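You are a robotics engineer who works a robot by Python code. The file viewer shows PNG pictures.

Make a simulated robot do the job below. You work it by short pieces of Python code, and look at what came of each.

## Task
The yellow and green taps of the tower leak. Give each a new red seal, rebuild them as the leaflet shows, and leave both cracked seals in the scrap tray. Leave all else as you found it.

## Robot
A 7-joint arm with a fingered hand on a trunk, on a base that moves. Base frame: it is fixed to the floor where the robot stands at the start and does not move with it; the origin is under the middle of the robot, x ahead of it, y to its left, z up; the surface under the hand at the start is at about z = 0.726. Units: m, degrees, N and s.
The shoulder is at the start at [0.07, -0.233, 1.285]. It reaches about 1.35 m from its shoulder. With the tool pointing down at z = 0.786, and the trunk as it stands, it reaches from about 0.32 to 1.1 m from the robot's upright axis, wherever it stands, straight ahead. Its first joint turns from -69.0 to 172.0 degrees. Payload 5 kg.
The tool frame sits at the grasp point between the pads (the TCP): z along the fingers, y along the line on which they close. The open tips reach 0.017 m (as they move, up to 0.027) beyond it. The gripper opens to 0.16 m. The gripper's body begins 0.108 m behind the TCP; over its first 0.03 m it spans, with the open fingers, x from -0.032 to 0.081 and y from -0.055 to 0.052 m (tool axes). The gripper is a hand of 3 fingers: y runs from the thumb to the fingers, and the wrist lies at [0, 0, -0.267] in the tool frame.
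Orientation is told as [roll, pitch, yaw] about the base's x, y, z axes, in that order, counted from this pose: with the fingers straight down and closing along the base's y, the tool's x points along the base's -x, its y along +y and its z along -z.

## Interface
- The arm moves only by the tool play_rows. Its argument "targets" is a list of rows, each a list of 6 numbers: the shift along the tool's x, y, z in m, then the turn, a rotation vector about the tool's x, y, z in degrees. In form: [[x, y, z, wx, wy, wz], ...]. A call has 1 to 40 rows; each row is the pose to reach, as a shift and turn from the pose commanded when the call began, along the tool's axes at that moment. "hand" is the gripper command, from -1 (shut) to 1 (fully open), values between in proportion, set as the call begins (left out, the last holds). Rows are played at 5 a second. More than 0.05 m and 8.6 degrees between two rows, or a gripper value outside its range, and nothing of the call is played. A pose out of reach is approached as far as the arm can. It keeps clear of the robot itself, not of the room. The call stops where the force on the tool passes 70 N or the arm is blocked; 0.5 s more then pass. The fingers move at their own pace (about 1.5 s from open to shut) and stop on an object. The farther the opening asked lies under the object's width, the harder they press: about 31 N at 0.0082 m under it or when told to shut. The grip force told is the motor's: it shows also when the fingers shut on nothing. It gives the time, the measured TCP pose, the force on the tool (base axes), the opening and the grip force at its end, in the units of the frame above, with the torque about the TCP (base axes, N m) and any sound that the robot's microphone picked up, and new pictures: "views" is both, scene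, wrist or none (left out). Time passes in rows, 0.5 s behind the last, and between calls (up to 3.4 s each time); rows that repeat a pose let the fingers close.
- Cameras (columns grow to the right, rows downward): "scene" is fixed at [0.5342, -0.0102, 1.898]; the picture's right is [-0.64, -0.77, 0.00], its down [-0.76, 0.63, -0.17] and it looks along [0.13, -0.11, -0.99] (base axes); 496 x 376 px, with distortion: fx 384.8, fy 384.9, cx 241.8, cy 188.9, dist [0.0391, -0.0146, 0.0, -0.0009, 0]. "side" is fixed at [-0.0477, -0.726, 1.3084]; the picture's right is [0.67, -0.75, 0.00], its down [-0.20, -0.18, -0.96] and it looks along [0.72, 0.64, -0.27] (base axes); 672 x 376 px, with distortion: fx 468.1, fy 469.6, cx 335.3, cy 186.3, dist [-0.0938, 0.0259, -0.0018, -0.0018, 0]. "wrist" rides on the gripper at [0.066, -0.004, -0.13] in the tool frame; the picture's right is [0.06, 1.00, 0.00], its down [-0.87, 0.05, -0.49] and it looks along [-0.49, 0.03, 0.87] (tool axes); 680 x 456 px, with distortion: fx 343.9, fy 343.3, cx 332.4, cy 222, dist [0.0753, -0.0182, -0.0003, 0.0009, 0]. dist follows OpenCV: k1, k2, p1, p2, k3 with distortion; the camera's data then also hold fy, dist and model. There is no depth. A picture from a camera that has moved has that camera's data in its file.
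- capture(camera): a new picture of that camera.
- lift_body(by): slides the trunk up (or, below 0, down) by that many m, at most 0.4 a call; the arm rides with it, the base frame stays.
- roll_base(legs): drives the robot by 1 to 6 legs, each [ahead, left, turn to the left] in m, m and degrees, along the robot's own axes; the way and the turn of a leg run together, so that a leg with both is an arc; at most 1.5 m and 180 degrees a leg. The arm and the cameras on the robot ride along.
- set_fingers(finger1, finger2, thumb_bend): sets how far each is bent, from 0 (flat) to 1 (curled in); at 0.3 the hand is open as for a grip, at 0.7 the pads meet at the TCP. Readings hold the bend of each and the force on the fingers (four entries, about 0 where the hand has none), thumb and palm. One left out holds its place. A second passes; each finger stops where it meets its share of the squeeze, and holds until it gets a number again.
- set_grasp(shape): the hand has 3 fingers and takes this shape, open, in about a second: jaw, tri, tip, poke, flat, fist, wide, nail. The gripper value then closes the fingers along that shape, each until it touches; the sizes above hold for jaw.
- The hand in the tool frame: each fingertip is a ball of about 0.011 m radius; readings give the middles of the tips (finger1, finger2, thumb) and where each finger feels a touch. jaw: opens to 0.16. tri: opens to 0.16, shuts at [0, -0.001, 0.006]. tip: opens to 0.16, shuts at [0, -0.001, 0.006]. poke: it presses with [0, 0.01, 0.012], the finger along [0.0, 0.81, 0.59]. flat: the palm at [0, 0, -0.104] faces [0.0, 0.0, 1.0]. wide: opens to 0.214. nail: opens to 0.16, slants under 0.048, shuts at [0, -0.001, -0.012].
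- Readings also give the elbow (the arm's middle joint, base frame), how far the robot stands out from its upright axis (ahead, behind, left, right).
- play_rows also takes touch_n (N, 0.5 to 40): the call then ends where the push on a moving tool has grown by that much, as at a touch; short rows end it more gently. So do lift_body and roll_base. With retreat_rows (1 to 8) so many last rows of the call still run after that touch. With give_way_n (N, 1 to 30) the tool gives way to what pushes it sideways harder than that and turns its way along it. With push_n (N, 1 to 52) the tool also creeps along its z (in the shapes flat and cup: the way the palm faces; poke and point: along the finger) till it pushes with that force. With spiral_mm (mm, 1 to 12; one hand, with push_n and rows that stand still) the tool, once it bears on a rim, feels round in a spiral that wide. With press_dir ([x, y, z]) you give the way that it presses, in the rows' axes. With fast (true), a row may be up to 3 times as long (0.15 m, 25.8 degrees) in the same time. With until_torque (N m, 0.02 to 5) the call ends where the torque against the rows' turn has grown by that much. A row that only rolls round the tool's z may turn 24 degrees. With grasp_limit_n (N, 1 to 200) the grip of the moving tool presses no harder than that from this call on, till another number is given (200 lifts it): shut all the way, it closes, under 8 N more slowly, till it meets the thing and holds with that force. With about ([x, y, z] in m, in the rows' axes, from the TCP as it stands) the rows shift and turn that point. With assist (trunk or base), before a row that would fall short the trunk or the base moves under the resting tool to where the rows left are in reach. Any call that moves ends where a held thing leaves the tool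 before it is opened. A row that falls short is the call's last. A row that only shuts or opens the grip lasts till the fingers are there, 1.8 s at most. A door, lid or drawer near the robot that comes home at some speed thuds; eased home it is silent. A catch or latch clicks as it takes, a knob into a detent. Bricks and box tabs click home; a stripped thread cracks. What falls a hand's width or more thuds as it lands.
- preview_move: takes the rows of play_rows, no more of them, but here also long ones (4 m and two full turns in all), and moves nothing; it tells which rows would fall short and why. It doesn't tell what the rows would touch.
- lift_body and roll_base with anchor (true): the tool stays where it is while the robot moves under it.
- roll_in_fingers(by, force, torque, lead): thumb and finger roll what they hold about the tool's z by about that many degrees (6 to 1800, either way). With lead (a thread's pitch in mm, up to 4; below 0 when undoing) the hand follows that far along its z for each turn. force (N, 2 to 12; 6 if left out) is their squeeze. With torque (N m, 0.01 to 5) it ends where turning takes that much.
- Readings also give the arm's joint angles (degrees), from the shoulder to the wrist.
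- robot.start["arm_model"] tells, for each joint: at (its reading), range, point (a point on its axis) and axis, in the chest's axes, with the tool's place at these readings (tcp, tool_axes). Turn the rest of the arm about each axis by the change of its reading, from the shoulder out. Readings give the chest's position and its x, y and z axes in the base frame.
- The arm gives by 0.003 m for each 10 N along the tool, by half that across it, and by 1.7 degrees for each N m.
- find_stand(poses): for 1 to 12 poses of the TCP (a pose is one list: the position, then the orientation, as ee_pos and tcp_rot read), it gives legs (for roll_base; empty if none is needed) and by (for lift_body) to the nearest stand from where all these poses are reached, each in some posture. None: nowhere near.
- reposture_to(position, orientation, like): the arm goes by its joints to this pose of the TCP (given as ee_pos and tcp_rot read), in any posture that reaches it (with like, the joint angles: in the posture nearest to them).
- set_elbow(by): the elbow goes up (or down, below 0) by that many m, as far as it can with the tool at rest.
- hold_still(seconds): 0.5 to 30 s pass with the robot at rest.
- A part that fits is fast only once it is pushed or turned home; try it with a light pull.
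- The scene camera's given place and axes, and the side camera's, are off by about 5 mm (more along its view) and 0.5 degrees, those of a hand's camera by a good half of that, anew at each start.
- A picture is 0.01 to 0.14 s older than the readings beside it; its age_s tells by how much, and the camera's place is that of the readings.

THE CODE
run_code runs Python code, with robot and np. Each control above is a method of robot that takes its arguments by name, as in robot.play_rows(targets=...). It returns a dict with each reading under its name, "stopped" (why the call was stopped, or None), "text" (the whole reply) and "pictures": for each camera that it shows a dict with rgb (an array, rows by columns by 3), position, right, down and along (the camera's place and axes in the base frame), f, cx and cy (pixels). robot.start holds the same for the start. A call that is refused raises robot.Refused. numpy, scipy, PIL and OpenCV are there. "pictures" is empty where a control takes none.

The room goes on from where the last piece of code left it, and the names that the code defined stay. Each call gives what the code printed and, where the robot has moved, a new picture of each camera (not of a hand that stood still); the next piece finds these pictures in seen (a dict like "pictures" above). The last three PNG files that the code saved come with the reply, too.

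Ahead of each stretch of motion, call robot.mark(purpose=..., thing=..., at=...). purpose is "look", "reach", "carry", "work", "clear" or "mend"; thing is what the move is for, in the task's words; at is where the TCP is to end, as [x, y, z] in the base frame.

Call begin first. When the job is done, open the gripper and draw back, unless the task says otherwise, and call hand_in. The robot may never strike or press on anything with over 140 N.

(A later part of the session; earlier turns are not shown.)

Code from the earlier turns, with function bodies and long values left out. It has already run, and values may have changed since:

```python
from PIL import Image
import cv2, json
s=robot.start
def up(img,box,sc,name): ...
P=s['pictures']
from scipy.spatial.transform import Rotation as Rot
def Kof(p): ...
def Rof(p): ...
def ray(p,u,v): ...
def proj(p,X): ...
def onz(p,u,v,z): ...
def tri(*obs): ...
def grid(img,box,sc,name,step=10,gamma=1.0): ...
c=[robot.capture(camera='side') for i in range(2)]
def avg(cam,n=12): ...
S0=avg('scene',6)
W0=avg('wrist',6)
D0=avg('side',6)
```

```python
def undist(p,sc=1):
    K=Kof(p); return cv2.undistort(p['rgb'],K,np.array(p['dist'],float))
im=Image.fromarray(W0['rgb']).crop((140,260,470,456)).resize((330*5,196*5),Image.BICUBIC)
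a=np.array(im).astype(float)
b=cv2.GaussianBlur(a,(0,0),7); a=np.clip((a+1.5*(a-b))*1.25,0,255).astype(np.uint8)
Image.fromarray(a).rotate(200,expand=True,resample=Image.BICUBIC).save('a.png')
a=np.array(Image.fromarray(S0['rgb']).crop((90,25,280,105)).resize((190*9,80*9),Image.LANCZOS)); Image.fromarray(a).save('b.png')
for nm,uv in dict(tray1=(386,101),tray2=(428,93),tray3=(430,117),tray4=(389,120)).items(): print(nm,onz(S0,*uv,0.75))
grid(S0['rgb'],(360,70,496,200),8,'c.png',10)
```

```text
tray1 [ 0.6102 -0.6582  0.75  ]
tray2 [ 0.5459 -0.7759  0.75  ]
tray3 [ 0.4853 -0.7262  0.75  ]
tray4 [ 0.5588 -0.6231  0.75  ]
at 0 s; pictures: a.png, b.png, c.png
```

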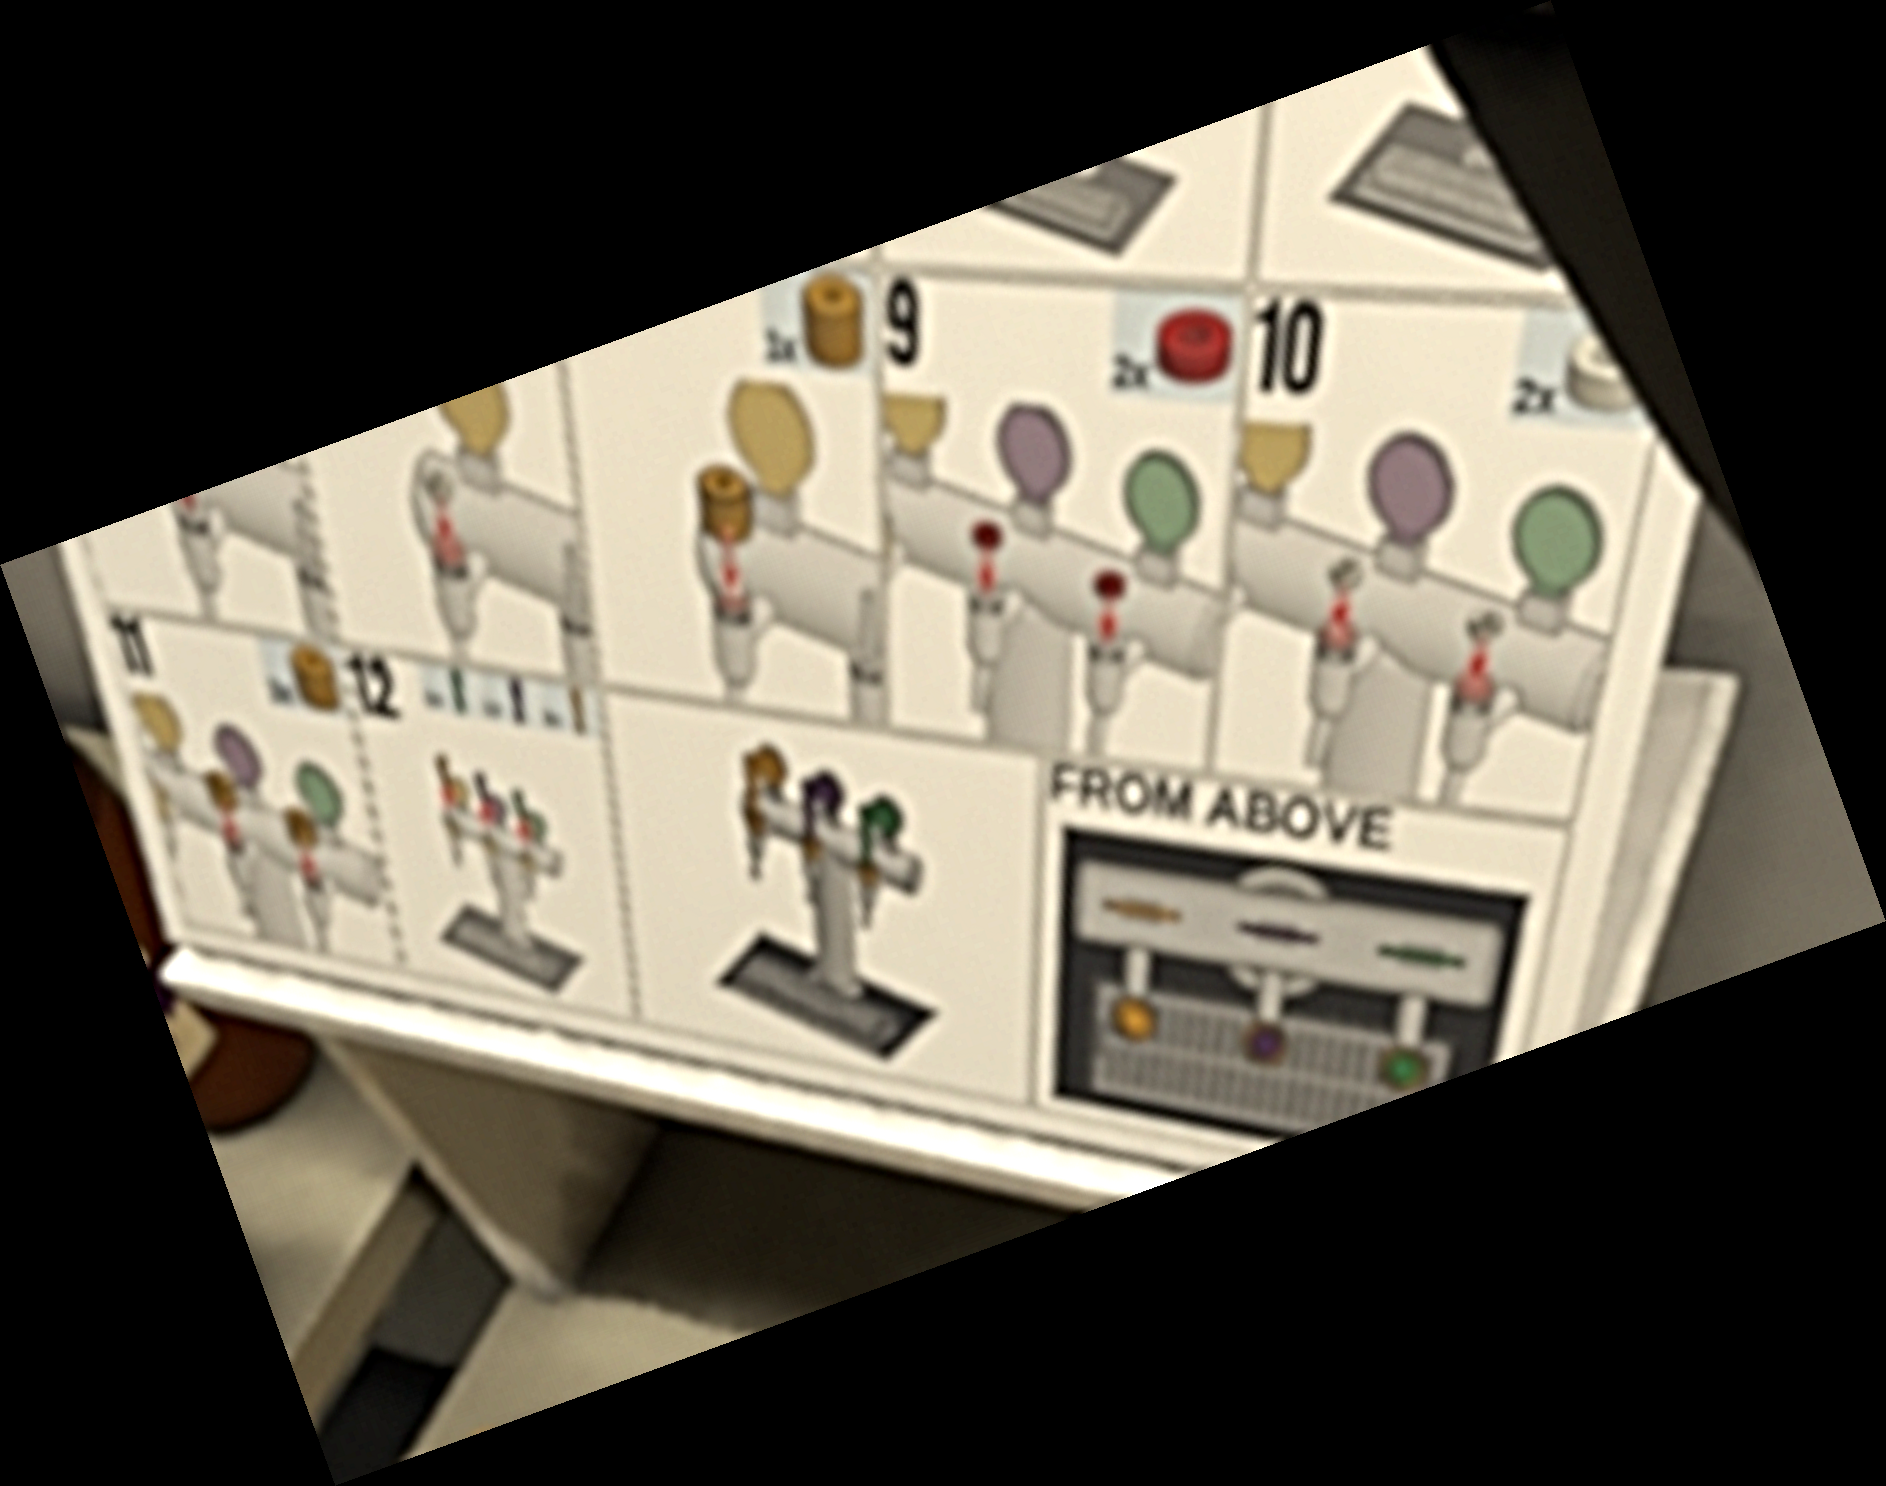

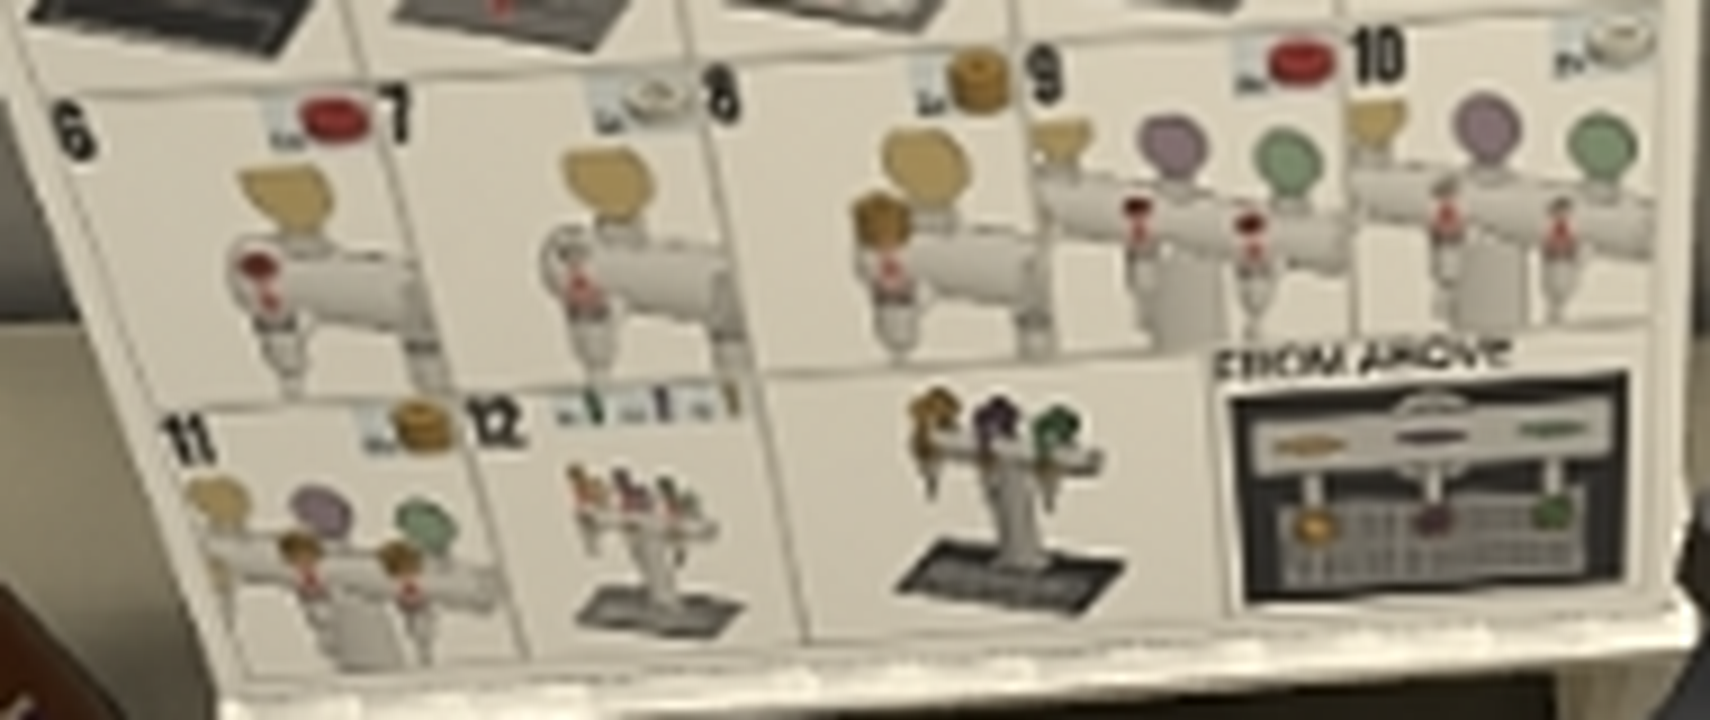

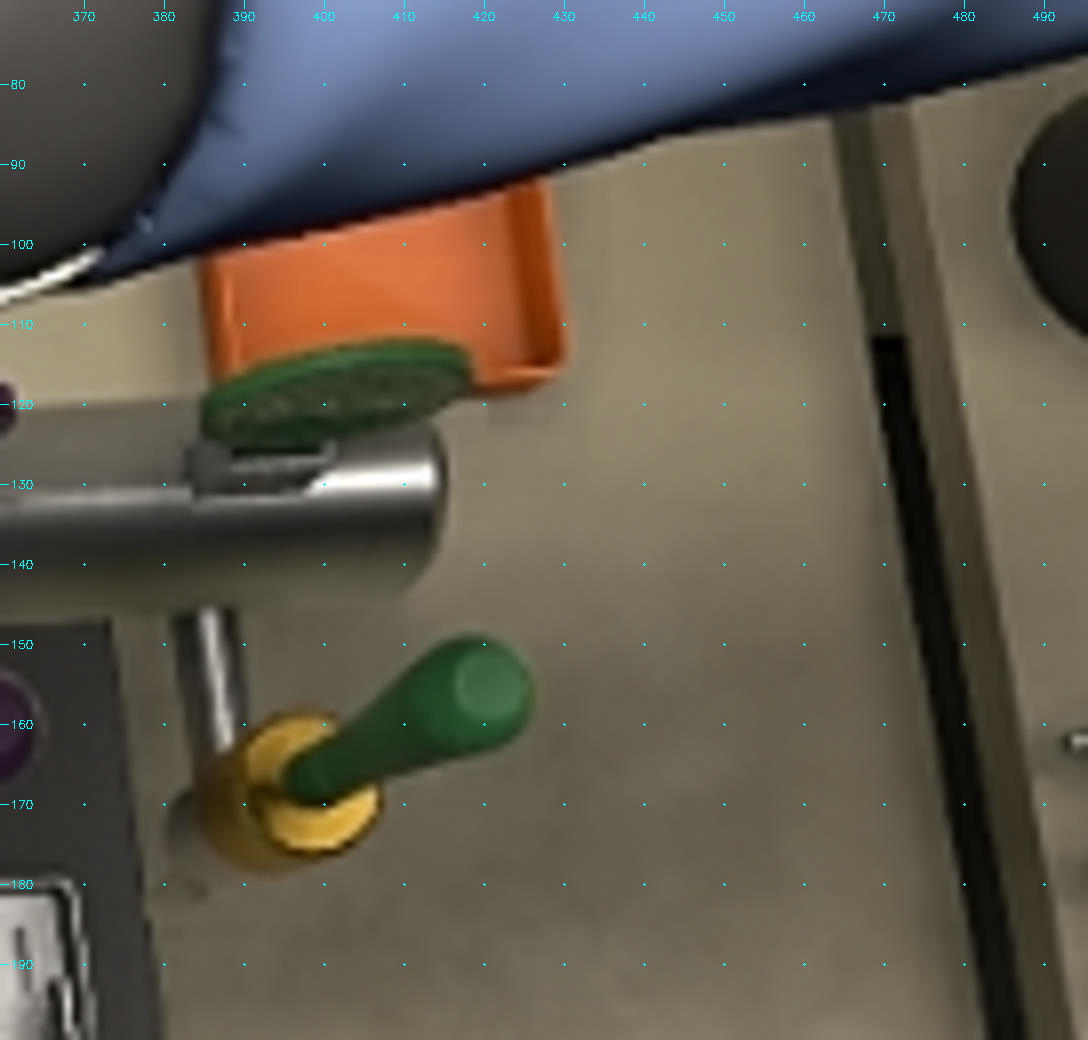

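```python
from scipy.optimize import least_squares
AM=s['arm_model']
R0=np.diag([-1.,1,-1])
def Rrpy(rpy): return Rot.from_euler('xyz',rpy,degrees=True).as_matrix()@R0
def Ryaw(y): return Rrpy([0,0,y])
def rpyof(R): return Rot.from_matrix(R@R0.T).as_euler('xyz',degrees=True)
def fk(q,cp=None,ca=None):
    cp=np.array(s['chest position'] if cp is None else cp); ca=np.array(s['chest axes'] if ca is None else ca).T
    R=np.eye(3);t=np.zeros(3);pts=[]
    for i in range(7):
        p=np.array(AM['point'][i]);a=np.array(AM['axis'][i]);a=a/np.linalg.norm(a)
        pts.append(cp+ca@(R@p+t))
        Ri=Rot.from_rotvec(a*np.radians(q[i]-AM['at'][i])).as_matrix()
        t=t+R@(p-Ri@p);R=R@Ri
    return cp+ca@(R@np.array(AM['tcp'])+t), ca@R@np.array(AM['tool_axes']).T, np.array(pts)
print(fk(s['joint angles']))
lo=np.array(AM['range'])[:,0];hi=np.array(AM['range'])[:,1]
def ik(p,R,q0,dz=0,w=1e-4,cp=None):
    cp=np.array(s['chest position'] if cp is None else cp)+[0,0,dz]
    def f(q):
        a,b,_=fk(q,cp); return np.r_[a-p,0.3*Rot.from_matrix(b@R.T).as_rotvec(),w*np.radians(q-q0)]
    r=least_squares(f,np.clip(q0,lo+.01,hi-.01),bounds=(lo,hi),x_scale=30); return r.x,np.linalg.norm(r.fun[:6]),fk(r.x,cp)[2]
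U=np.array([np.cos(np.radians(-36)),np.sin(np.radians(-36)),0]);V=np.array([-U[1],U[0],0]);Z=np.array([0,0,1.])
def uv(p): return np.array([np.dot(p,U),np.dot(p,V),p[2]])
def rel(p0,Rr,p,R): return [float(x) for x in np.r_[Rr.T@(np.array(p)-p0),Rot.from_matrix(Rr.T@R).as_rotvec(degrees=True)]]
p0=np.array(s['ee_pos']);Rs=Rrpy(s['tcp_rot'])
poses=dict(Yup=[.6,-.2,1.22],Y=[.6,-.2,1.145],Ylow=[.6,-.2,1.045],ring3=[.814,.066,.82],seal1=[.788,-.094,.745],seal2=[.699,-.002,.745],Gup=[.458,-.395,1.22],G=[.458,-.395,1.045],tray=[.56,-.70,.78])
for dz in (0,0.12,0.22):
  print('dz',dz)
  q=np.array(s['joint angles'])
  for k,p in poses.items():
    q,e,pts=ik(np.array(p),Ryaw(-36),q,dz); print(k,q.round(0),round(e,4),pts[3].round(2),pts[4].round(2))
r=robot.preview_move(targets=[rel(p0,Rs,poses[k],Ryaw(-36)) for k in ['Yup','Y','Yup','ring3','seal1','Gup','G']]); print(r)
```

```text
(array([ 0.6508, -0.2227,  1.1784]), array([[-1.    ,  0.0001,  0.0041],
       [ 0.0002,  1.    , -0.0025],
       [-0.0041, -0.0025, -1.0001]]), array([[ 0.0691, -0.1453,  1.284 ],
       [ 0.0691, -0.2333,  1.2839],
       [ 0.1651, -0.3471,  1.3628],
       [ 0.416 , -0.5867,  1.5515],
       [ 0.6075, -0.207 ,  1.528 ],
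       [ 0.6497, -0.222 ,  1.4451],
       [ 0.6499, -0.2221,  1.3901]]))
dz 0
Yup [ 134.   42. -109.  122.  -84.   34.  112.] 0.0 [ 0.39 -0.58  1.58] [ 0.55 -0.19  1.57]
Y [ 129.   43. -110.  125.  -80.   27.  116.] 0.0 [ 0.42 -0.59  1.55] [ 0.56 -0.19  1.5 ]
Ylow [ 121.   43. -114.  127.  -75.   17.  118.] 0.0 [ 0.45 -0.59  1.5 ] [ 0.57 -0.2   1.4 ]
ring3 [  99.    8. -119.   83.  -64.   12.  112.] 0.0 [ 0.63 -0.28  1.35] [0.79 0.07 1.18]
seal1 [  97.   21. -124.   92.  -58.    5.  106.] 0.0 [ 0.6  -0.41  1.33] [ 0.78 -0.09  1.11]
seal2 [  96.   16. -121.  101.  -60.    0.  119.] 0.0 [ 0.62 -0.36  1.32] [ 0.7  -0.    1.11]
Gup [ 169.   60. -141.  136.  -84.   38.   97.] 0.0 [ 0.15 -0.71  1.57] [ 0.41 -0.37  1.56]
G [ 154.   65. -147.  142.  -75.   17.  103.] 0.0 [ 0.21 -0.73  1.5 ] [ 0.43 -0.38  1.4 ]
tray [ 123.   80. -147.  101.  -65.    1.   54.] 0.0 [ 0.18 -0.78  1.32] [ 0.56 -0.7   1.14]
dz 0.12
Yup [ 124.   44. -109.  126.  -79.   22.  117.] 0.0 [ 0.43 -0.6   1.63] [ 0.57 -0.19  1.57]
Y [ 117.   44. -111.  127.  -77.   14.  118.] 0.0 [ 0.46 -0.6   1.59] [ 0.58 -0.2   1.5 ]
Ylow [ 109.   43. -115.  127.  -73.    4.  117.] 0.0 [ 0.48 -0.59  1.53] [ 0.59 -0.2   1.41]
ring3 [  89.    7. -119.   76.  -62.    6.  107.] 0.0 [ 0.63 -0.27  1.38] [0.81 0.07 1.18]
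seal1 [  85.   21. -120.   83.  -58.   -1.   99.] 0.0 [ 0.6  -0.4   1.33] [ 0.79 -0.09  1.11]
seal2 [  83.   16. -119.   92.  -60.   -8.  112.] 0.0 [ 0.61 -0.36  1.32] [ 0.71 -0.01  1.11]
Gup [ 154.   67. -138.  141.  -82.   24.  102.] 0.0 [ 0.2  -0.74  1.61] [ 0.42 -0.38  1.57]
G [ 135.   67. -145.  141.  -70.    1.  102.] 0.0 [ 0.26 -0.74  1.55] [ 0.46 -0.39  1.41]
tray [ 106.   74. -147.   96.  -48.    1.   56.] 0.0 [ 0.25 -0.77  1.42] [ 0.56 -0.7   1.14]
dz 0.22
Yup [ 116.   43. -113.  127.  -75.   12.  118.] 0.0 [ 0.46 -0.59  1.68] [ 0.58 -0.2   1.58]
Y [ 109.   43. -115.  127.  -73.    4.  117.] 0.0 [ 0.48 -0.59  1.63] [ 0.59 -0.2   1.51]
Ylow [ 101.   42. -119.  123.  -68.   -5.  115.] 0.0 [ 0.51 -0.58  1.57] [ 0.61 -0.2   1.41]
ring3 [  82.    4. -121.   68.  -58.    4.  103.] 0.0 [ 0.62 -0.24  1.41] [0.81 0.07 1.18]
seal1 [  77.   18. -121.   74.  -53.   -3.   95.] 0.0 [ 0.6  -0.37  1.36] [ 0.79 -0.1   1.11]
seal2 [  75.   14. -120.   83.  -56.  -10.  106.] 0.0 [ 0.6  -0.34  1.35] [ 0.71 -0.01  1.1 ]
Gup [ 130.   72. -124.  142.  -84.   11.  103.] 0.0 [ 0.24 -0.76  1.62] [ 0.44 -0.39  1.58]
G [ 105.   71. -124.  137.  -72.  -11.   98.] 0.0 [ 0.28 -0.76  1.54] [ 0.47 -0.4   1.4 ]
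tray [  86.   70. -135.   88.  -41.    0.   55.] 0.0 [ 0.28 -0.75  1.46] [ 0.56 -0.7   1.14]
{'stopped': None, 'text': 'every row is in reach\nfingertips at the last pose, as now bent (base frame): [[0.498, -0.312, 1.039], [0.523, -0.33, 1.039], [0.403, -0.468, 1.041]]', 'every row is in reach': '', 'fingertips at the last pose, as now bent (base frame)': [[0.498, -0.312, 1.039], [0.523, -0.33, 1.039], [0.403, -0.468, 1.041]], 'pictures': {}}
at 0 s; pictures: scene, wrist, side
```

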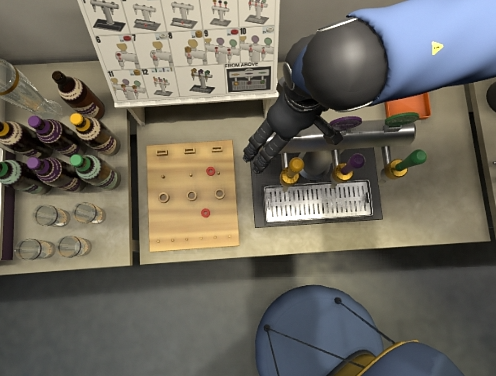

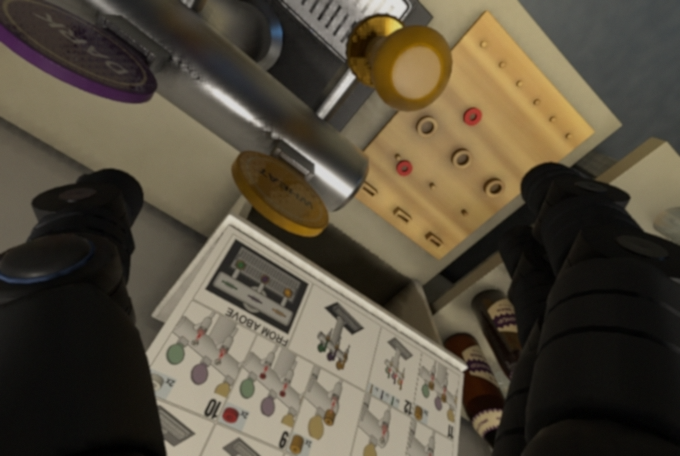

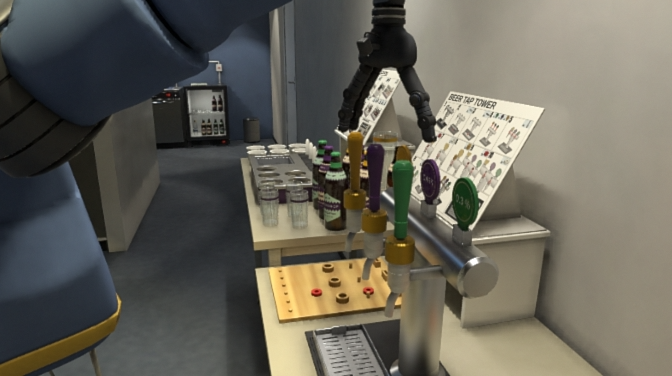

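```python
for nm,p,a,b,z in [('front L',S0,140,265,.726),('front R',S0,489,243,.726),('back',S0,470,84,.726),('back2',S0,60,62,.726),('counter',D0,125,250,0),('counter2',D0,160,187,0),('bottleG',S0,77,161,.96),('bottleY',S0,77,119,.96),('lipL',S0,115,106,.92),('lipR',S0,278,96,.92),('tray1',S0,386,101,.75),('tray2',S0,428,93,.75),('tray3',S0,430,117,.75)]:
    print(nm,uv(onz(p,a,b,z)))
print('lipR',uv(tri((S0,278,96),(W0,229,215))[0]),'lipL',uv(tri((S0,115,106),(W0,466,368))[0]))
print('badgeG top',uv(tri((S0,402,114),(D0,464,177))[0]),'badgeP',uv(tri((S0,346,118),(D0,429,159))[0]))
print('bottleG',uv(tri((S0,77,161),(D0,335,152))[0]))
for k,p in poses.items(): print(k,uv(np.array(p)))
def xyz(u,v,z): return u*U+v*V+z*Z
def segd(a,b,c,d):
    t=np.linspace(0,1,25)[:,None];A=a+(b-a)*t;B=c+(d-c)*t
    return np.linalg.norm(A[:,None]-B[None],axis=2).min()
obst=[(xyz(.603,v,1.0),xyz(.603,v,1.17)) for v in(.191,.07,-.05)]+[(xyz(.69,v,1.0),xyz(.69,v,1.14)) for v in(.21,.07,-.07)]
def ikb(p,R,q0,bu,bv,hd,dz,w=.002):
    Rb=Rot.from_euler('z',hd,degrees=True).as_matrix(); b=xyz(bu,bv,0)
    pl=Rb.T@(p-b);Rl=Rb.T@R
    q,e,pts=ik(pl,Rl,q0,dz,w); return q,e,pts@Rb.T+b
qs=np.array(s['joint angles'])
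for bu,bv,hd,dz in [(0,.3,-36,.1),(-.05,.4,-36,.1),(-.05,.5,-36,.1),(-.1,.2,0,.1),(-.1,.35,0,.1),(-.05,.45,-20,.15),(0,.55,-36,.15)]:
    print(bu,bv,hd,dz)
    for k in ['Yup','Ylow','ring3','seal1','seal2','Gup','G','tray']:
        q,e,pts=ikb(np.array(poses[k]),Ryaw(-36),qs,bu,bv,hd,dz)
        c=min(min(segd(pts[3],pts[4],*o),segd(pts[1],pts[3],*o)) for o in obst)
        print('  ',k,q.round(0),round(e,3),uv(pts[3]).round(2),round(c,2))
```

```text
front L [0.4247 0.61   0.726 ]
front R [ 0.4255 -0.432   0.726 ]
back [ 0.9281 -0.4559  0.726 ]
back2 [1.0862 0.8528 0.726 ]
counter [-0.4196  2.5872  0.    ]
counter2 [-0.4017  4.2065  0.    ]
bottleG [0.6914 0.6998 0.96  ]
bottleY [0.8005 0.7002 0.96  ]
lipL [0.8463 0.6175 0.92  ]
lipR [0.8481 0.1827 0.92  ]
tray1 [ 0.8805 -0.1739  0.75  ]
tray2 [ 0.8977 -0.3069  0.75  ]
tray3 [ 0.8195 -0.3023  0.75  ]
lipR [0.8318 0.1877 0.9588] lipL [0.8366 0.609  0.9464]
badgeG top [ 0.6984 -0.0385  1.1423] badgeP [0.696  0.0767 1.1432]
bottleG [0.668  0.6685 1.035 ]
Yup [0.603  0.1909 1.22  ]
Y [0.603  0.1909 1.145 ]
Ylow [0.603  0.1909 1.045 ]
ring3 [0.6197 0.5319 0.82  ]
seal1 [0.6928 0.3871 0.745 ]
seal2 [0.5667 0.4092 0.745 ]
Gup [ 0.6027 -0.0504  1.22  ]
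G [ 0.6027 -0.0504  1.045 ]
tray [ 0.8645 -0.2372  0.78  ]
0 0.3 -36 0.1
   Yup [ 124.   34. -107.  124.  -77.   24.   88.] 0.0 [ 0.48 -0.22  1.64] 0.4
   Ylow [ 110.   33. -113.  125.  -71.    7.   90.] 0.0 [ 0.53 -0.21  1.54] 0.24
   ring3 [  90.   -5. -115.   91.  -65.   -1.   96.] 0.0 [0.63 0.15 1.36] 0.16
   seal1 [  86.    7. -120.   89.  -59.   -4.   82.] 0.0 [0.63 0.03 1.32] 0.07
   seal2 [  84.    6. -119.  103.  -62.  -12.   95.] 0.0 [0.63 0.04 1.31] 0.05
   Gup [ 133.   56. -119.  124.  -84.   23.   62.] 0.0 [ 0.33 -0.38  1.6 ] 0.41
   G [ 116.   58. -122.  125.  -75.    6.   64.] 0.0 [ 0.37 -0.39  1.51] 0.24
   tray [  93.   41. -134.   67.  -51.   17.   31.] 0.0 [ 0.51 -0.28  1.38] 0.19
-0.05 0.4 -36 0.1
   Yup [ 125.   42. -112.  119.  -80.   24.   74.] 0.0 [ 0.39 -0.18  1.63] 0.4
   Ylow [ 112.   42. -117.  120.  -72.    8.   76.] 0.0 [ 0.44 -0.18  1.53] 0.24
   ring3 [  91.    5. -117.   94.  -63.   -1.   89.] 0.0 [0.58 0.15 1.37] 0.16
   seal1 [  87.   15. -122.   89.  -58.   -2.   74.] 0.0 [0.57 0.05 1.33] 0.06
   seal2 [  85.   16. -121.  104.  -60.  -12.   86.] 0.0 [0.56 0.04 1.32] 0.06
   Gup [ 138.   59. -130.  113.  -84.   22.   47.] 0.0 [ 0.25 -0.3   1.6 ] 0.41
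   G [ 118.   62. -125.  114.  -76.    8.   49.] 0.0 [ 0.28 -0.32  1.5 ] 0.24
   tray [  90.   36. -143.   47.  -46.   33.   25.] 0.0 [ 0.49 -0.15  1.35] 0.13
-0.05 0.5 -36 0.1
   Yup [ 127.   51. -115.  118.  -83.   22.   63.] 0.0 [ 0.33 -0.15  1.6 ] 0.41
   Ylow [ 114.   51. -121.  119.  -73.    8.   65.] 0.0 [ 0.37 -0.15  1.52] 0.24
   ring3 [  91.   14. -118.  101.  -62.   -4.   85.] 0.0 [0.57 0.16 1.38] 0.17
   seal1 [  88.   24. -123.   92.  -56.   -3.   68.] 0.0 [0.54 0.07 1.34] 0.07
   seal2 [  86.   26. -123.  108.  -58.  -13.   79.] 0.0 [0.54 0.05 1.33] 0.07
   Gup [ 145.   62. -141.  106.  -84.   22.   35.] 0.0 [ 0.21 -0.22  1.6 ] 0.41
   G [ 121.   69. -127.  107.  -79.    8.   36.] 0.0 [ 0.23 -0.25  1.48] 0.24
   tray [  84.   34. -147.   29.  -44.   45.   18.] 0.0 [ 0.49 -0.03  1.3 ] 0.07
-0.1 0.2 0 0.1
   Yup [ 145.   63. -132.  126.  -84.   23.   92.] 0.0 [ 0.53 -0.23  1.6 ] 0.41
   Ylow [ 119.   68. -123.  127.  -79.    5.   93.] 0.0 [ 0.57 -0.23  1.48] 0.24
   ring3 [  91.   29. -118.   93.  -62.   -0.  100.] 0.0 [0.65 0.16 1.38] 0.17
   seal1 [  88.   41. -123.   92.  -56.   -3.   87.] 0.0 [0.65 0.04 1.35] 0.07
   seal2 [  87.   38. -122.  105.  -57.  -11.  100.] 0.0 [0.65 0.06 1.34] 0.07
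   Gup [ 155.   71. -147.  127.  -84.   17.   83.] 0.168 [ 0.49 -0.3   1.55] 0.36
   G [ 48. 100. -51. 128. -84.   4.  67.] 0.0 [ 0.39 -0.42  1.45] 0.24
   tray [ 101.   80. -140.   72.  -53.   13.   32.] 0.0 [ 0.52 -0.32  1.38] 0.2
-0.1 0.35 0 0.1
   Yup [ 158.   68. -147.  129.  -84.   21.   86.] 0.08 [ 0.49 -0.15  1.58] 0.39
   Ylow [ 144.   82. -147.  129.  -84.    3.   79.] 0.017 [ 0.49 -0.2   1.44] 0.23
   ring3 [  94.   43. -122.  106.  -61.   -5.   97.] 0.0 [0.65 0.16 1.39] 0.18
   seal1 [  90.   54. -128.  101.  -53.   -6.   80.] 0.0 [0.64 0.05 1.36] 0.08
   seal2 [  88.   53. -127.  114.  -54.  -16.   93.] 0.0 [0.64 0.07 1.35] 0.08
   Gup [ 146.   82. -147.  107.  -84.   10.   58.] 0.296 [ 0.49 -0.2   1.45] 0.27
   G [ 71. 111. -76. 121. -84.   4.  47.] 0.0 [ 0.28 -0.33  1.45] 0.24
   tray [  99.   83. -143.   59.  -51.   22.   20.] 0.0 [ 0.5  -0.19  1.37] 0.15
-0.05 0.45 -20 0.15
   Yup [ 138.   66. -129.  128.  -84.   18.   72.] 0.0 [ 0.4  -0.19  1.61] 0.41
   Ylow [ 115.   68. -125.  127.  -75.    0.   71.] 0.0 [ 0.44 -0.19  1.51] 0.24
   ring3 [  88.   27. -121.  104.  -60.   -9.   91.] 0.0 [0.64 0.17 1.4 ] 0.19
   seal1 [  85.   38. -126.   97.  -52.   -8.   73.] 0.0 [0.61 0.06 1.37] 0.09
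   seal2 [  83.   38. -126.  110.  -53.  -18.   84.] 0.0 [0.61 0.06 1.35] 0.07
   Gup [ 148.   77. -147.  111.  -84.   12.   45.] 0.121 [ 0.33 -0.25  1.54] 0.36
   G [ 46.  93. -51. 116. -84.  -1.  39.] 0.001 [ 0.25 -0.29  1.45] 0.24
   tray [  86.   58. -143.   48.  -41.   32.   23.] 0.0 [ 0.51 -0.11  1.38] 0.13
0 0.55 -36 0.15
   Yup [ 127.   59. -117.  124.  -83.   18.   62.] 0.0 [ 0.34 -0.15  1.61] 0.41
   Ylow [ 113.   58. -124.  124.  -72.    2.   62.] 0.0 [ 0.38 -0.14  1.54] 0.24
   ring3 [  88.   19. -120.  107.  -60.  -11.   85.] 0.0 [0.61 0.16 1.39] 0.18
   seal1 [  85.   29. -125.   97.  -53.   -9.   66.] 0.0 [0.57 0.07 1.37] 0.08
   seal2 [  82.   31. -126.  111.  -54.  -19.   76.] 0.0 [0.56 0.06 1.35] 0.07
   Gup [ 149.   70. -147.  109.  -84.   16.   31.] 0.008 [ 0.21 -0.2   1.6 ] 0.4
   G [ 119.   76. -128.  109.  -78.    3.   31.] 0.0 [ 0.22 -0.22  1.49] 0.24
   tray [  80.   38. -147.   31.  -39.   44.   18.] 0.0 [ 0.51 -0.02  1.33] 0.08
at 0 s; pictures: none, as the robot has not moved
```

```python
def ike(p,R,q0,bu,bv,hd,dz,ez,we=0.05):
    Rb=Rot.from_euler('z',hd,degrees=True).as_matrix(); b=xyz(bu,bv,0)
    pl=Rb.T@(p-b);Rl=Rb.T@R; cp=np.array(s['chest position'])+[0,0,dz]
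    def f(q):
        a,bb,pts=fk(q,cp); return np.r_[a-pl,0.3*Rot.from_matrix(bb@Rl.T).as_rotvec(),we*(pts[3][2]-ez)]
    r=least_squares(f,np.clip(q0,lo+2.01,hi-2.01),bounds=(lo+2,hi-2),x_scale=30,max_nfev=60)
    return r.x,np.linalg.norm(r.fun[:6]),fk(r.x,cp)[2]@Rb.T+b
def clr(pts): return min(min(segd(pts[3],pts[4],*o),segd(pts[1],pts[3],*o)) for o in obst)
for bu,bv,hd,dz in [(0,0,0,.2),(0,.3,-36,.1),(0,.45,-36,.1),(0,.55,-50,.1),(0,.6,-70,.1),(-.05,.5,-60,.2)]:
    print(bu,bv,hd,dz)
    for k in ['seal1','seal2','tray']:
        q,e,pts=ikb(np.array(poses[k]),Ryaw(-36),qs,bu,bv,hd,dz)
        c0=clr(pts);z0=pts[3][2]
        q,e,pts=ike(np.array(poses[k]),Ryaw(-36),q,bu,bv,hd,dz,z0+.08,.02)
        print('  ',k,round(z0,2),round(c0,2),'->',q.round(0),round(e,3),uv(pts[3]).round(2),round(clr(pts),2))
    for k in ['Yup','Gup']:
        q,e,pts=ikb(np.array(poses[k]),Ryaw(-36),qs,bu,bv,hd,dz);print('  ',k,q.round(0),round(e,3))
```

```text
0 0 0 0.2
   seal1 1.35 0.08 -> [  88.   11. -142.   78.  -38.    7.  108.] 0.0 [0.69 0.11 1.43] 0.11
   seal2 1.34 0.08 -> [  86.    7. -137.   87.  -43.   -2.  117.] 0.0 [0.67 0.14 1.42] 0.13
   tray 1.45 0.24 -> [  94.   69. -145.   90.  -39.    2.   57.] 0.0 [ 0.68 -0.43  1.47] 0.24
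   Yup [ 117.   44. -112.  127.  -76.   14.  118.] 0.0
   Gup [ 135.   72. -126.  142.  -84.   13.  103.] 0.0
0 0.3 -36 0.1
   seal1 1.32 0.07 -> [  95.    1. -135.   91.  -45.    4.   90.] 0.0 [0.63 0.09 1.4 ] 0.1
   seal2 1.31 0.05 -> [  93.   -0. -131.  104.  -49.   -7.  101.] 0.0 [0.63 0.1  1.39] 0.1
   tray 1.38 0.19 -> [  97.   38. -145.   69.  -43.   22.   37.] 0.0 [ 0.52 -0.26  1.41] 0.18
   Yup [ 124.   34. -107.  124.  -77.   24.   88.] 0.0
   Gup [ 133.   56. -119.  124.  -84.   23.   62.] 0.0
0 0.45 -36 0.1
   seal1 1.34 0.07 -> [  96.   14. -138.   99.  -43.   -0.   82.] 0.0 [0.62 0.11 1.42] 0.11
   seal2 1.32 0.05 -> [  94.   14. -136.  113.  -46.  -12.   92.] 0.0 [0.62 0.1  1.4 ] 0.1
   tray 1.37 0.14 -> [  93.   42. -145.   54.  -44.   30.   24.] 0.0 [ 0.5  -0.14  1.37] 0.13
   Yup [ 128.   49. -112.  125.  -82.   23.   73.] 0.0
   Gup [ 149.   64. -141.  116.  -84.   22.   43.] 0.0
0 0.55 -50 0.1
   seal1 1.34 0.07 -> [  97.    6. -139.   94.  -41.    4.   73.] 0.0 [0.55 0.14 1.42] 0.12
   seal2 1.32 0.08 -> [  95.    9. -136.  109.  -45.   -9.   80.] 0.0 [0.54 0.11 1.4 ] 0.12
   tray 1.24 0.03 -> [  78.   18. -145.   14.  -50.   49.    8.] 0.013 [0.48 0.03 1.25] 0.03
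   Yup [ 125.   40. -113.  116.  -79.   24.   59.] 0.0
   Gup [ 130.   53. -125.  102.  -84.   22.   29.] 0.0
0 0.6 -70 0.1
   seal1 1.34 0.1 -> [  97.  -14. -140.   82.  -39.   13.   65.] 0.0 [0.46 0.2  1.42] 0.14
   seal2 1.33 0.13 -> [  95.   -7. -134.  100.  -45.   -2.   70.] 0.0 [0.44 0.14 1.41] 0.15
   tray 1.24 0.01 -> [  79.    0. -145.   13.  -42.   43.   10.] 0.084 [0.39 0.08 1.24] 0.01
   Yup [ 121.   19. -111.  102.  -75.   27.   47.] 0.0
   Gup [ 122.   27. -123.   86.  -75.   30.   20.] 0.0
-0.05 0.5 -60 0.2
   seal1 1.36 0.1 -> [  87.  -15. -145.   70.  -37.   13.   69.] 0.0 [0.47 0.2  1.42] 0.14
   seal2 1.35 0.12 -> [  88.  -11. -141.   88.  -40.   -1.   76.] 0.0 [0.47 0.16 1.43] 0.15
   tray 1.29 0.03 -> [  73.    4. -145.   11.  -38.   41.   18.] 0.072 [0.39 0.02 1.29] 0.03
   Yup [ 114.   21. -112.  105.  -71.   18.   59.] 0.0
   Gup [ 117.   34. -122.   95.  -72.   20.   34.] 0.0
at 0 s; pictures: none, as the robot has not moved
```

```python
obst=[(xyz(.603,.07,1.0),xyz(.603,.07,1.171)),(xyz(.603,.191,1.0),xyz(.603,.191,1.09))]+[(xyz(.697,v,1.0),xyz(.697,v,z)) for v,z in((.225,1.11),(.191,1.14),(.07,1.14),(-.05,1.14),(-.083,1.11))]
obst+= [(xyz(.835,.19,.96),xyz(1.0,.19,1.25))]
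import itertools
res=[]
for bu,bv,hd,dz in itertools.product((0,.07),(.25,.35,.45),(-30,-42,-54),(.1,.2)):
    out=[];ok=True
    for k,p in dict(seal1=poses['seal1'],seal2=poses['seal2'],tray=poses['tray'],Gup=[.458,-.395,1.2],Yup=[.6,-.2,1.2]).items():
        q,e,pts=ikb(np.array(p),Ryaw(-36),qs,bu,bv,hd,dz)
        out.append(f"{k} c{clr(pts):.3f} j3 {q[2]:.0f} j4 {q[3]:.0f} j5 {q[4]:.0f}" + (' X' if e>.002 else ''))
    print(bu,bv,hd,dz,' | '.join(out))
```

```text
0 0.25 -30 0.1 seal1 c0.073 j3 -120 j4 90 j5 -60 | seal2 c0.108 j3 -119 j4 102 j5 -62 | tray c0.199 j3 -134 j4 74 j5 -51 | Gup c0.400 j3 -120 j4 129 j5 -84 | Yup c0.400 j3 -107 j4 126 j5 -77
0 0.25 -30 0.2 seal1 c0.088 j3 -122 j4 81 j5 -55 | seal2 c0.122 j3 -122 j4 94 j5 -57 | tray c0.197 j3 -134 j4 67 j5 -44 | Gup c0.405 j3 -120 j4 130 j5 -80 | Yup c0.406 j3 -111 j4 127 j5 -73
0 0.25 -42 0.1 seal1 c0.082 j3 -120 j4 82 j5 -60 | seal2 c0.101 j3 -119 j4 96 j5 -63 | tray c0.187 j3 -133 j4 66 j5 -52 | Gup c0.399 j3 -113 j4 122 j5 -80 | Yup c0.402 j3 -104 j4 119 j5 -75
0 0.25 -42 0.2 seal1 c0.097 j3 -124 j4 73 j5 -56 | seal2 c0.124 j3 -123 j4 87 j5 -58 | tray c0.184 j3 -134 j4 57 j5 -46 | Gup c0.404 j3 -116 j4 123 j5 -75 | Yup c0.406 j3 -108 j4 120 j5 -72
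0 0.25 -54 0.1 seal1 c0.098 j3 -121 j4 73 j5 -60 | seal2 c0.111 j3 -119 j4 89 j5 -63 | tray c0.167 j3 -135 j4 55 j5 -51 | Gup c0.398 j3 -110 j4 115 j5 -76 | Yup c0.403 j3 -101 j4 112 j5 -73
0 0.25 -54 0.2 seal1 c0.108 j3 -126 j4 64 j5 -56 | seal2 c0.134 j3 -124 j4 80 j5 -59 | tray c0.160 j3 -139 j4 45 j5 -45 | Gup c0.403 j3 -113 j4 116 j5 -72 | Yup c0.406 j3 -105 j4 113 j5 -71
0 0.35 -30 0.1 seal1 c0.077 j3 -121 j4 96 j5 -58 | seal2 c0.110 j3 -120 j4 110 j5 -61 | tray c0.178 j3 -137 j4 67 j5 -50 | Gup c0.398 j3 -138 j4 125 j5 -84 | Yup c0.400 j3 -111 j4 129 j5 -79
0 0.35 -30 0.2 seal1 c0.092 j3 -124 j4 88 j5 -53 | seal2 c0.123 j3 -123 j4 101 j5 -55 | tray c0.176 j3 -137 j4 59 j5 -42 | Gup c0.404 j3 -125 j4 126 j5 -84 | Yup c0.407 j3 -115 j4 130 j5 -75
0 0.35 -42 0.1 seal1 c0.085 j3 -120 j4 89 j5 -59 | seal2 c0.105 j3 -120 j4 103 j5 -62 | tray c0.164 j3 -137 j4 59 j5 -50 | Gup c0.398 j3 -117 j4 119 j5 -83 | Yup c0.403 j3 -107 j4 122 j5 -76
0 0.35 -42 0.2 seal1 c0.098 j3 -124 j4 80 j5 -54 | seal2 c0.128 j3 -123 j4 95 j5 -57 | tray c0.159 j3 -138 j4 49 j5 -43 | Gup c0.403 j3 -120 j4 120 j5 -77 | Yup c0.407 j3 -111 j4 123 j5 -72
0 0.35 -54 0.1 seal1 c0.098 j3 -121 j4 81 j5 -59 | seal2 c0.114 j3 -120 j4 97 j5 -62 | tray c0.139 j3 -141 j4 47 j5 -48 | Gup c0.396 j3 -114 j4 113 j5 -78 | Yup c0.405 j3 -104 j4 115 j5 -74
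0 0.35 -54 0.2 seal1 c0.108 j3 -125 j4 72 j5 -55 | seal2 c0.134 j3 -124 j4 88 j5 -58 | tray c0.127 j3 -147 j4 35 j5 -40 | Gup c0.402 j3 -117 j4 114 j5 -73 | Yup c0.407 j3 -108 j4 116 j5 -71
0 0.45 -30 0.1 seal1 c0.084 j3 -123 j4 101 j5 -57 | seal2 c0.116 j3 -123 j4 115 j5 -59 | tray c0.149 j3 -141 j4 57 j5 -47 | Gup c0.379 j3 -147 j4 119 j5 -84 X | Yup c0.398 j3 -115 j4 129 j5 -84
0 0.45 -30 0.2 seal1 c0.098 j3 -125 j4 93 j5 -51 | seal2 c0.130 j3 -125 j4 106 j5 -53 | tray c0.146 j3 -141 j4 48 j5 -39 | Gup c0.404 j3 -147 j4 120 j5 -84 | Yup c0.407 j3 -118 j4 130 j5 -78
0 0.45 -42 0.1 seal1 c0.093 j3 -122 j4 94 j5 -58 | seal2 c0.112 j3 -121 j4 109 j5 -60 | tray c0.130 j3 -143 j4 48 j5 -46 | Gup c0.397 j3 -126 j4 114 j5 -84 | Yup c0.404 j3 -111 j4 123 j5 -78
0 0.45 -42 0.2 seal1 c0.102 j3 -125 j4 86 j5 -53 | seal2 c0.133 j3 -125 j4 100 j5 -55 | tray c0.121 j3 -146 j4 37 j5 -37 | Gup c0.403 j3 -123 j4 115 j5 -80 | Yup c0.408 j3 -115 j4 124 j5 -74
0 0.45 -54 0.1 seal1 c0.103 j3 -122 j4 86 j5 -58 | seal2 c0.126 j3 -120 j4 103 j5 -61 | tray c0.095 j3 -147 j4 32 j5 -46 | Gup c0.395 j3 -118 j4 108 j5 -80 | Yup c0.406 j3 -108 j4 116 j5 -75
0 0.45 -54 0.2 seal1 c0.111 j3 -125 j4 78 j5 -54 | seal2 c0.138 j3 -125 j4 94 j5 -56 | tray c0.071 j3 -147 j4 13 j5 -44 X | Gup c0.401 j3 -121 j4 109 j5 -74 | Yup c0.409 j3 -111 j4 117 j5 -72
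0.07 0.25 -30 0.1 seal1 c0.069 j3 -119 j4 98 j5 -61 | seal2 c0.081 j3 -119 j4 109 j5 -64 | tray c0.215 j3 -134 j4 86 j5 -52 | Gup c0.400 j3 -121 j4 138 j5 -84 | Yup c0.399 j3 -105 j4 135 j5 -75
0.07 0.25 -30 0.2 seal1 c0.082 j3 -122 j4 90 j5 -56 | seal2 c0.095 j3 -122 j4 100 j5 -59 | tray c0.215 j3 -134 j4 78 j5 -44 | Gup c0.406 j3 -119 j4 139 j5 -81 | Yup c0.406 j3 -109 j4 136 j5 -72
0.07 0.25 -42 0.1 seal1 c0.066 j3 -119 j4 91 j5 -61 | seal2 c0.095 j3 -119 j4 103 j5 -64 | tray c0.207 j3 -131 j4 79 j5 -52 | Gup c0.400 j3 -111 j4 132 j5 -80 | Yup c0.400 j3 -101 j4 128 j5 -73
0.07 0.25 -42 0.2 seal1 c0.079 j3 -123 j4 82 j5 -57 | seal2 c0.108 j3 -123 j4 94 j5 -60 | tray c0.207 j3 -132 j4 71 j5 -46 | Gup c0.405 j3 -115 j4 133 j5 -75 | Yup c0.406 j3 -106 j4 129 j5 -71
0.07 0.25 -54 0.1 seal1 c0.074 j3 -120 j4 84 j5 -61 | seal2 c0.092 j3 -119 j4 97 j5 -64 | tray c0.194 j3 -130 j4 70 j5 -53 | Gup c0.399 j3 -108 j4 125 j5 -76 | Yup c0.402 j3 -99 j4 122 j5 -72
0.07 0.25 -54 0.2 seal1 c0.087 j3 -125 j4 75 j5 -57 | seal2 c0.111 j3 -124 j4 89 j5 -60 | tray c0.193 j3 -133 j4 61 j5 -47 | Gup c0.405 j3 -112 j4 126 j5 -72 | Yup c0.406 j3 -103 j4 122 j5 -70
0.07 0.35 -30 0.1 seal1 c0.072 j3 -121 j4 105 j5 -59 | seal2 c0.081 j3 -121 j4 116 j5 -63 | tray c0.198 j3 -137 j4 79 j5 -51 | Gup c0.398 j3 -147 j4 134 j5 -84 | Yup c0.398 j3 -109 j4 138 j5 -78
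0.07 0.35 -30 0.2 seal1 c0.085 j3 -124 j4 96 j5 -54 | seal2 c0.095 j3 -124 j4 107 j5 -57 | tray c0.198 j3 -136 j4 72 j5 -42 | Gup c0.405 j3 -135 j4 135 j5 -84 | Yup c0.406 j3 -113 j4 139 j5 -74
0.07 0.35 -42 0.1 seal1 c0.069 j3 -120 j4 98 j5 -60 | seal2 c0.094 j3 -120 j4 111 j5 -63 | tray c0.188 j3 -134 j4 72 j5 -51 | Gup c0.398 j3 -117 j4 129 j5 -84 | Yup c0.402 j3 -105 j4 132 j5 -75
0.07 0.35 -42 0.2 seal1 c0.082 j3 -123 j4 90 j5 -55 | seal2 c0.107 j3 -124 j4 102 j5 -59 | tray c0.188 j3 -135 j4 64 j5 -44 | Gup c0.404 j3 -119 j4 130 j5 -79 | Yup c0.407 j3 -110 j4 133 j5 -72
0.07 0.35 -54 0.1 seal1 c0.076 j3 -120 j4 91 j5 -61 | seal2 c0.093 j3 -120 j4 105 j5 -64 | tray c0.173 j3 -134 j4 63 j5 -51 | Gup c0.398 j3 -113 j4 122 j5 -79 | Yup c0.403 j3 -102 j4 125 j5 -73
0.07 0.35 -54 0.2 seal1 c0.089 j3 -124 j4 83 j5 -56 | seal2 c0.112 j3 -124 j4 96 j5 -59 | tray c0.170 j3 -137 j4 54 j5 -45 | Gup c0.403 j3 -116 j4 123 j5 -74 | Yup c0.407 j3 -107 j4 126 j5 -71
0.07 0.45 -30 0.1 seal1 c0.074 j3 -123 j4 110 j5 -58 | seal2 c0.086 j3 -123 j4 122 j5 -61 | tray c0.174 j3 -140 j4 70 j5 -49 | Gup c0.364 j3 -147 j4 127 j5 -84 X | Yup c0.394 j3 -113 j4 139 j5 -84
0.07 0.45 -30 0.2 seal1 c0.089 j3 -126 j4 101 j5 -51 | seal2 c0.101 j3 -126 j4 113 j5 -54 | tray c0.174 j3 -139 j4 62 j5 -40 | Gup c0.379 j3 -147 j4 127 j5 -84 X | Yup c0.405 j3 -117 j4 140 j5 -79
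0.07 0.45 -42 0.1 seal1 c0.074 j3 -121 j4 103 j5 -59 | seal2 c0.102 j3 -122 j4 116 j5 -62 | tray c0.162 j3 -138 j4 63 j5 -48 | Gup c0.397 j3 -132 j4 123 j5 -84 | Yup c0.402 j3 -110 j4 132 j5 -78
0.07 0.45 -42 0.2 seal1 c0.088 j3 -125 j4 95 j5 -53 | seal2 c0.114 j3 -125 j4 107 j5 -56 | tray c0.161 j3 -139 j4 54 j5 -41 | Gup c0.404 j3 -122 j4 124 j5 -83 | Yup c0.408 j3 -114 j4 133 j5 -74
0.07 0.45 -54 0.1 seal1 c0.083 j3 -121 j4 96 j5 -59 | seal2 c0.096 j3 -121 j4 111 j5 -63 | tray c0.142 j3 -140 j4 53 j5 -47 | Gup c0.396 j3 -117 j4 117 j5 -82 | Yup c0.405 j3 -106 j4 126 j5 -75
0.07 0.45 -54 0.2 seal1 c0.094 j3 -125 j4 88 j5 -55 | seal2 c0.119 j3 -125 j4 102 j5 -57 | tray c0.136 j3 -144 j4 43 j5 -40 | Gup c0.402 j3 -120 j4 118 j5 -76 | Yup c0.408 j3 -110 j4 127 j5 -72
at 0 s; pictures: none, as the robot has not moved
```

```python
def show(r,full=False):
    ks=['stopped','time','ee_pos','tcp_rot','contact_force','torque','gripper_width','finger_force','joint angles','elbow']
    print(' | '.join(f"{k}: {r.get(k)}" for k in ks))
    extra=[l for l in r['text'].split('\n') if not any(l.startswith(k) for k in ks+['shape','bend','finger forces','fingertips','trunk travel','robot x','stands out','chest'])]
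    if extra: print('   ',' / '.join(extra))
    if full: print('   ',r['finger forces'],r['fingertips'],r['bend'])
robot.mark(purpose='reach',thing='yellow tap handle',at=[0.6,-0.2,1.15])
r=robot.lift_body(by=0.2); show(r)
r=robot.roll_base(legs=[[0.035,0.287,-50]]); print(r['text'])
last=r
```

```text
stopped: None | time: 3.0 | ee_pos: [0.6566, -0.2282, 1.3746] | tcp_rot: [0.1, 0.1, 0.0] | contact_force: [0.6, -0.2, -0.3] | torque: [0.02, 0.02, 0.0] | gripper_width: 0.16 | finger_force: 0.0 | joint angles: [129.5, 42.5, -110.7, 116.8, -83.8, 28.4, 70.7] | elbow: [0.4152, -0.586, 1.7504]
time: 5.5
ee_pos: [0.3969, -0.4125, 1.375]
tcp_rot: [0.2, 0.1, -49.7]
contact_force: [0.2, 0.2, 0.9]
torque: [0.02, 0.03, 0.01]
gripper_width: 0.1601
finger_force: 0.0
shape: jaw
bend: [0.3, 0.3, 0.3]
finger forces: [0.0, 0.1, 0.0, 0.0, 0.0, 0.0]
fingertips: [[0.0148, 0.0897, 0.0061], [-0.0144, 0.0902, 0.0054], [0.0005, -0.0916, 0.0055]]
joint angles: [129.6, 42.7, -110.7, 116.8, -83.8, 28.4, 70.5]
elbow: [-0.0362, -0.4638, 1.7509]
trunk travel left (down, up): [-0.872, 0.068]
robot x, y, heading: [0.1502, 0.238, -49.5]
stands out: [0.717, 0.28, 0.28, 0.685]
chest position: [0.1469, 0.2294, 1.4813]
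chest axes: [[0.6472, -0.7623, -0.0035], [0.7623, 0.6472, 0.0032], [-0.0002, -0.0047, 1.0]]
at 6 s; pictures: scene, wrist, side
```

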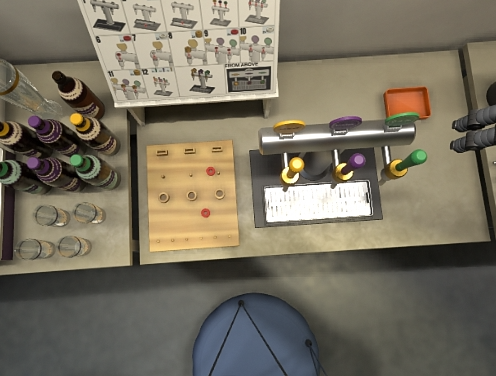

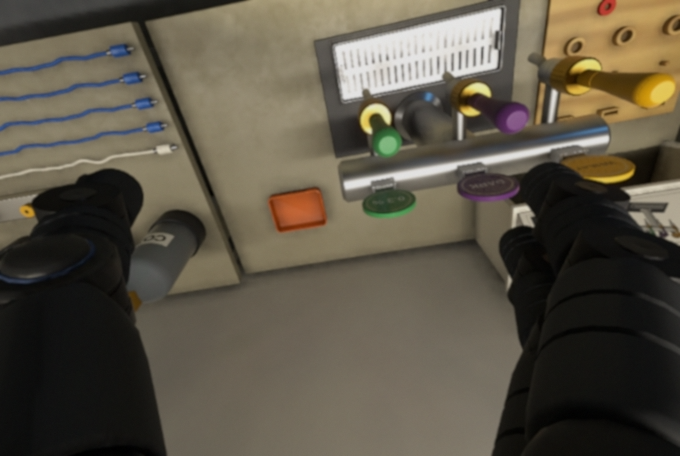

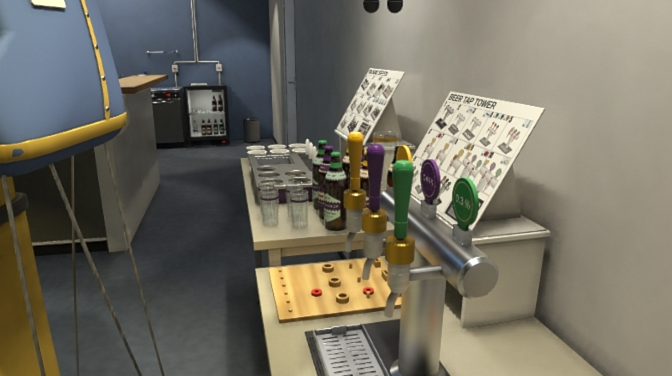

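```python
W1=avg('wrist',4);S1=avg('scene',4);D1=avg('side',4)
st1=robot.capture(camera='wrist')
grid(W1['rgb'],(350,70,540,170),8,'a.png',10)
grid(W1['rgb'],(530,0,680,130),9,'b.png',10)
grid(S1['rgb'],(245,80,440,235),7,'c.png',10)
```

```text
at 6 s; pictures: a.png, b.png, c.png
```

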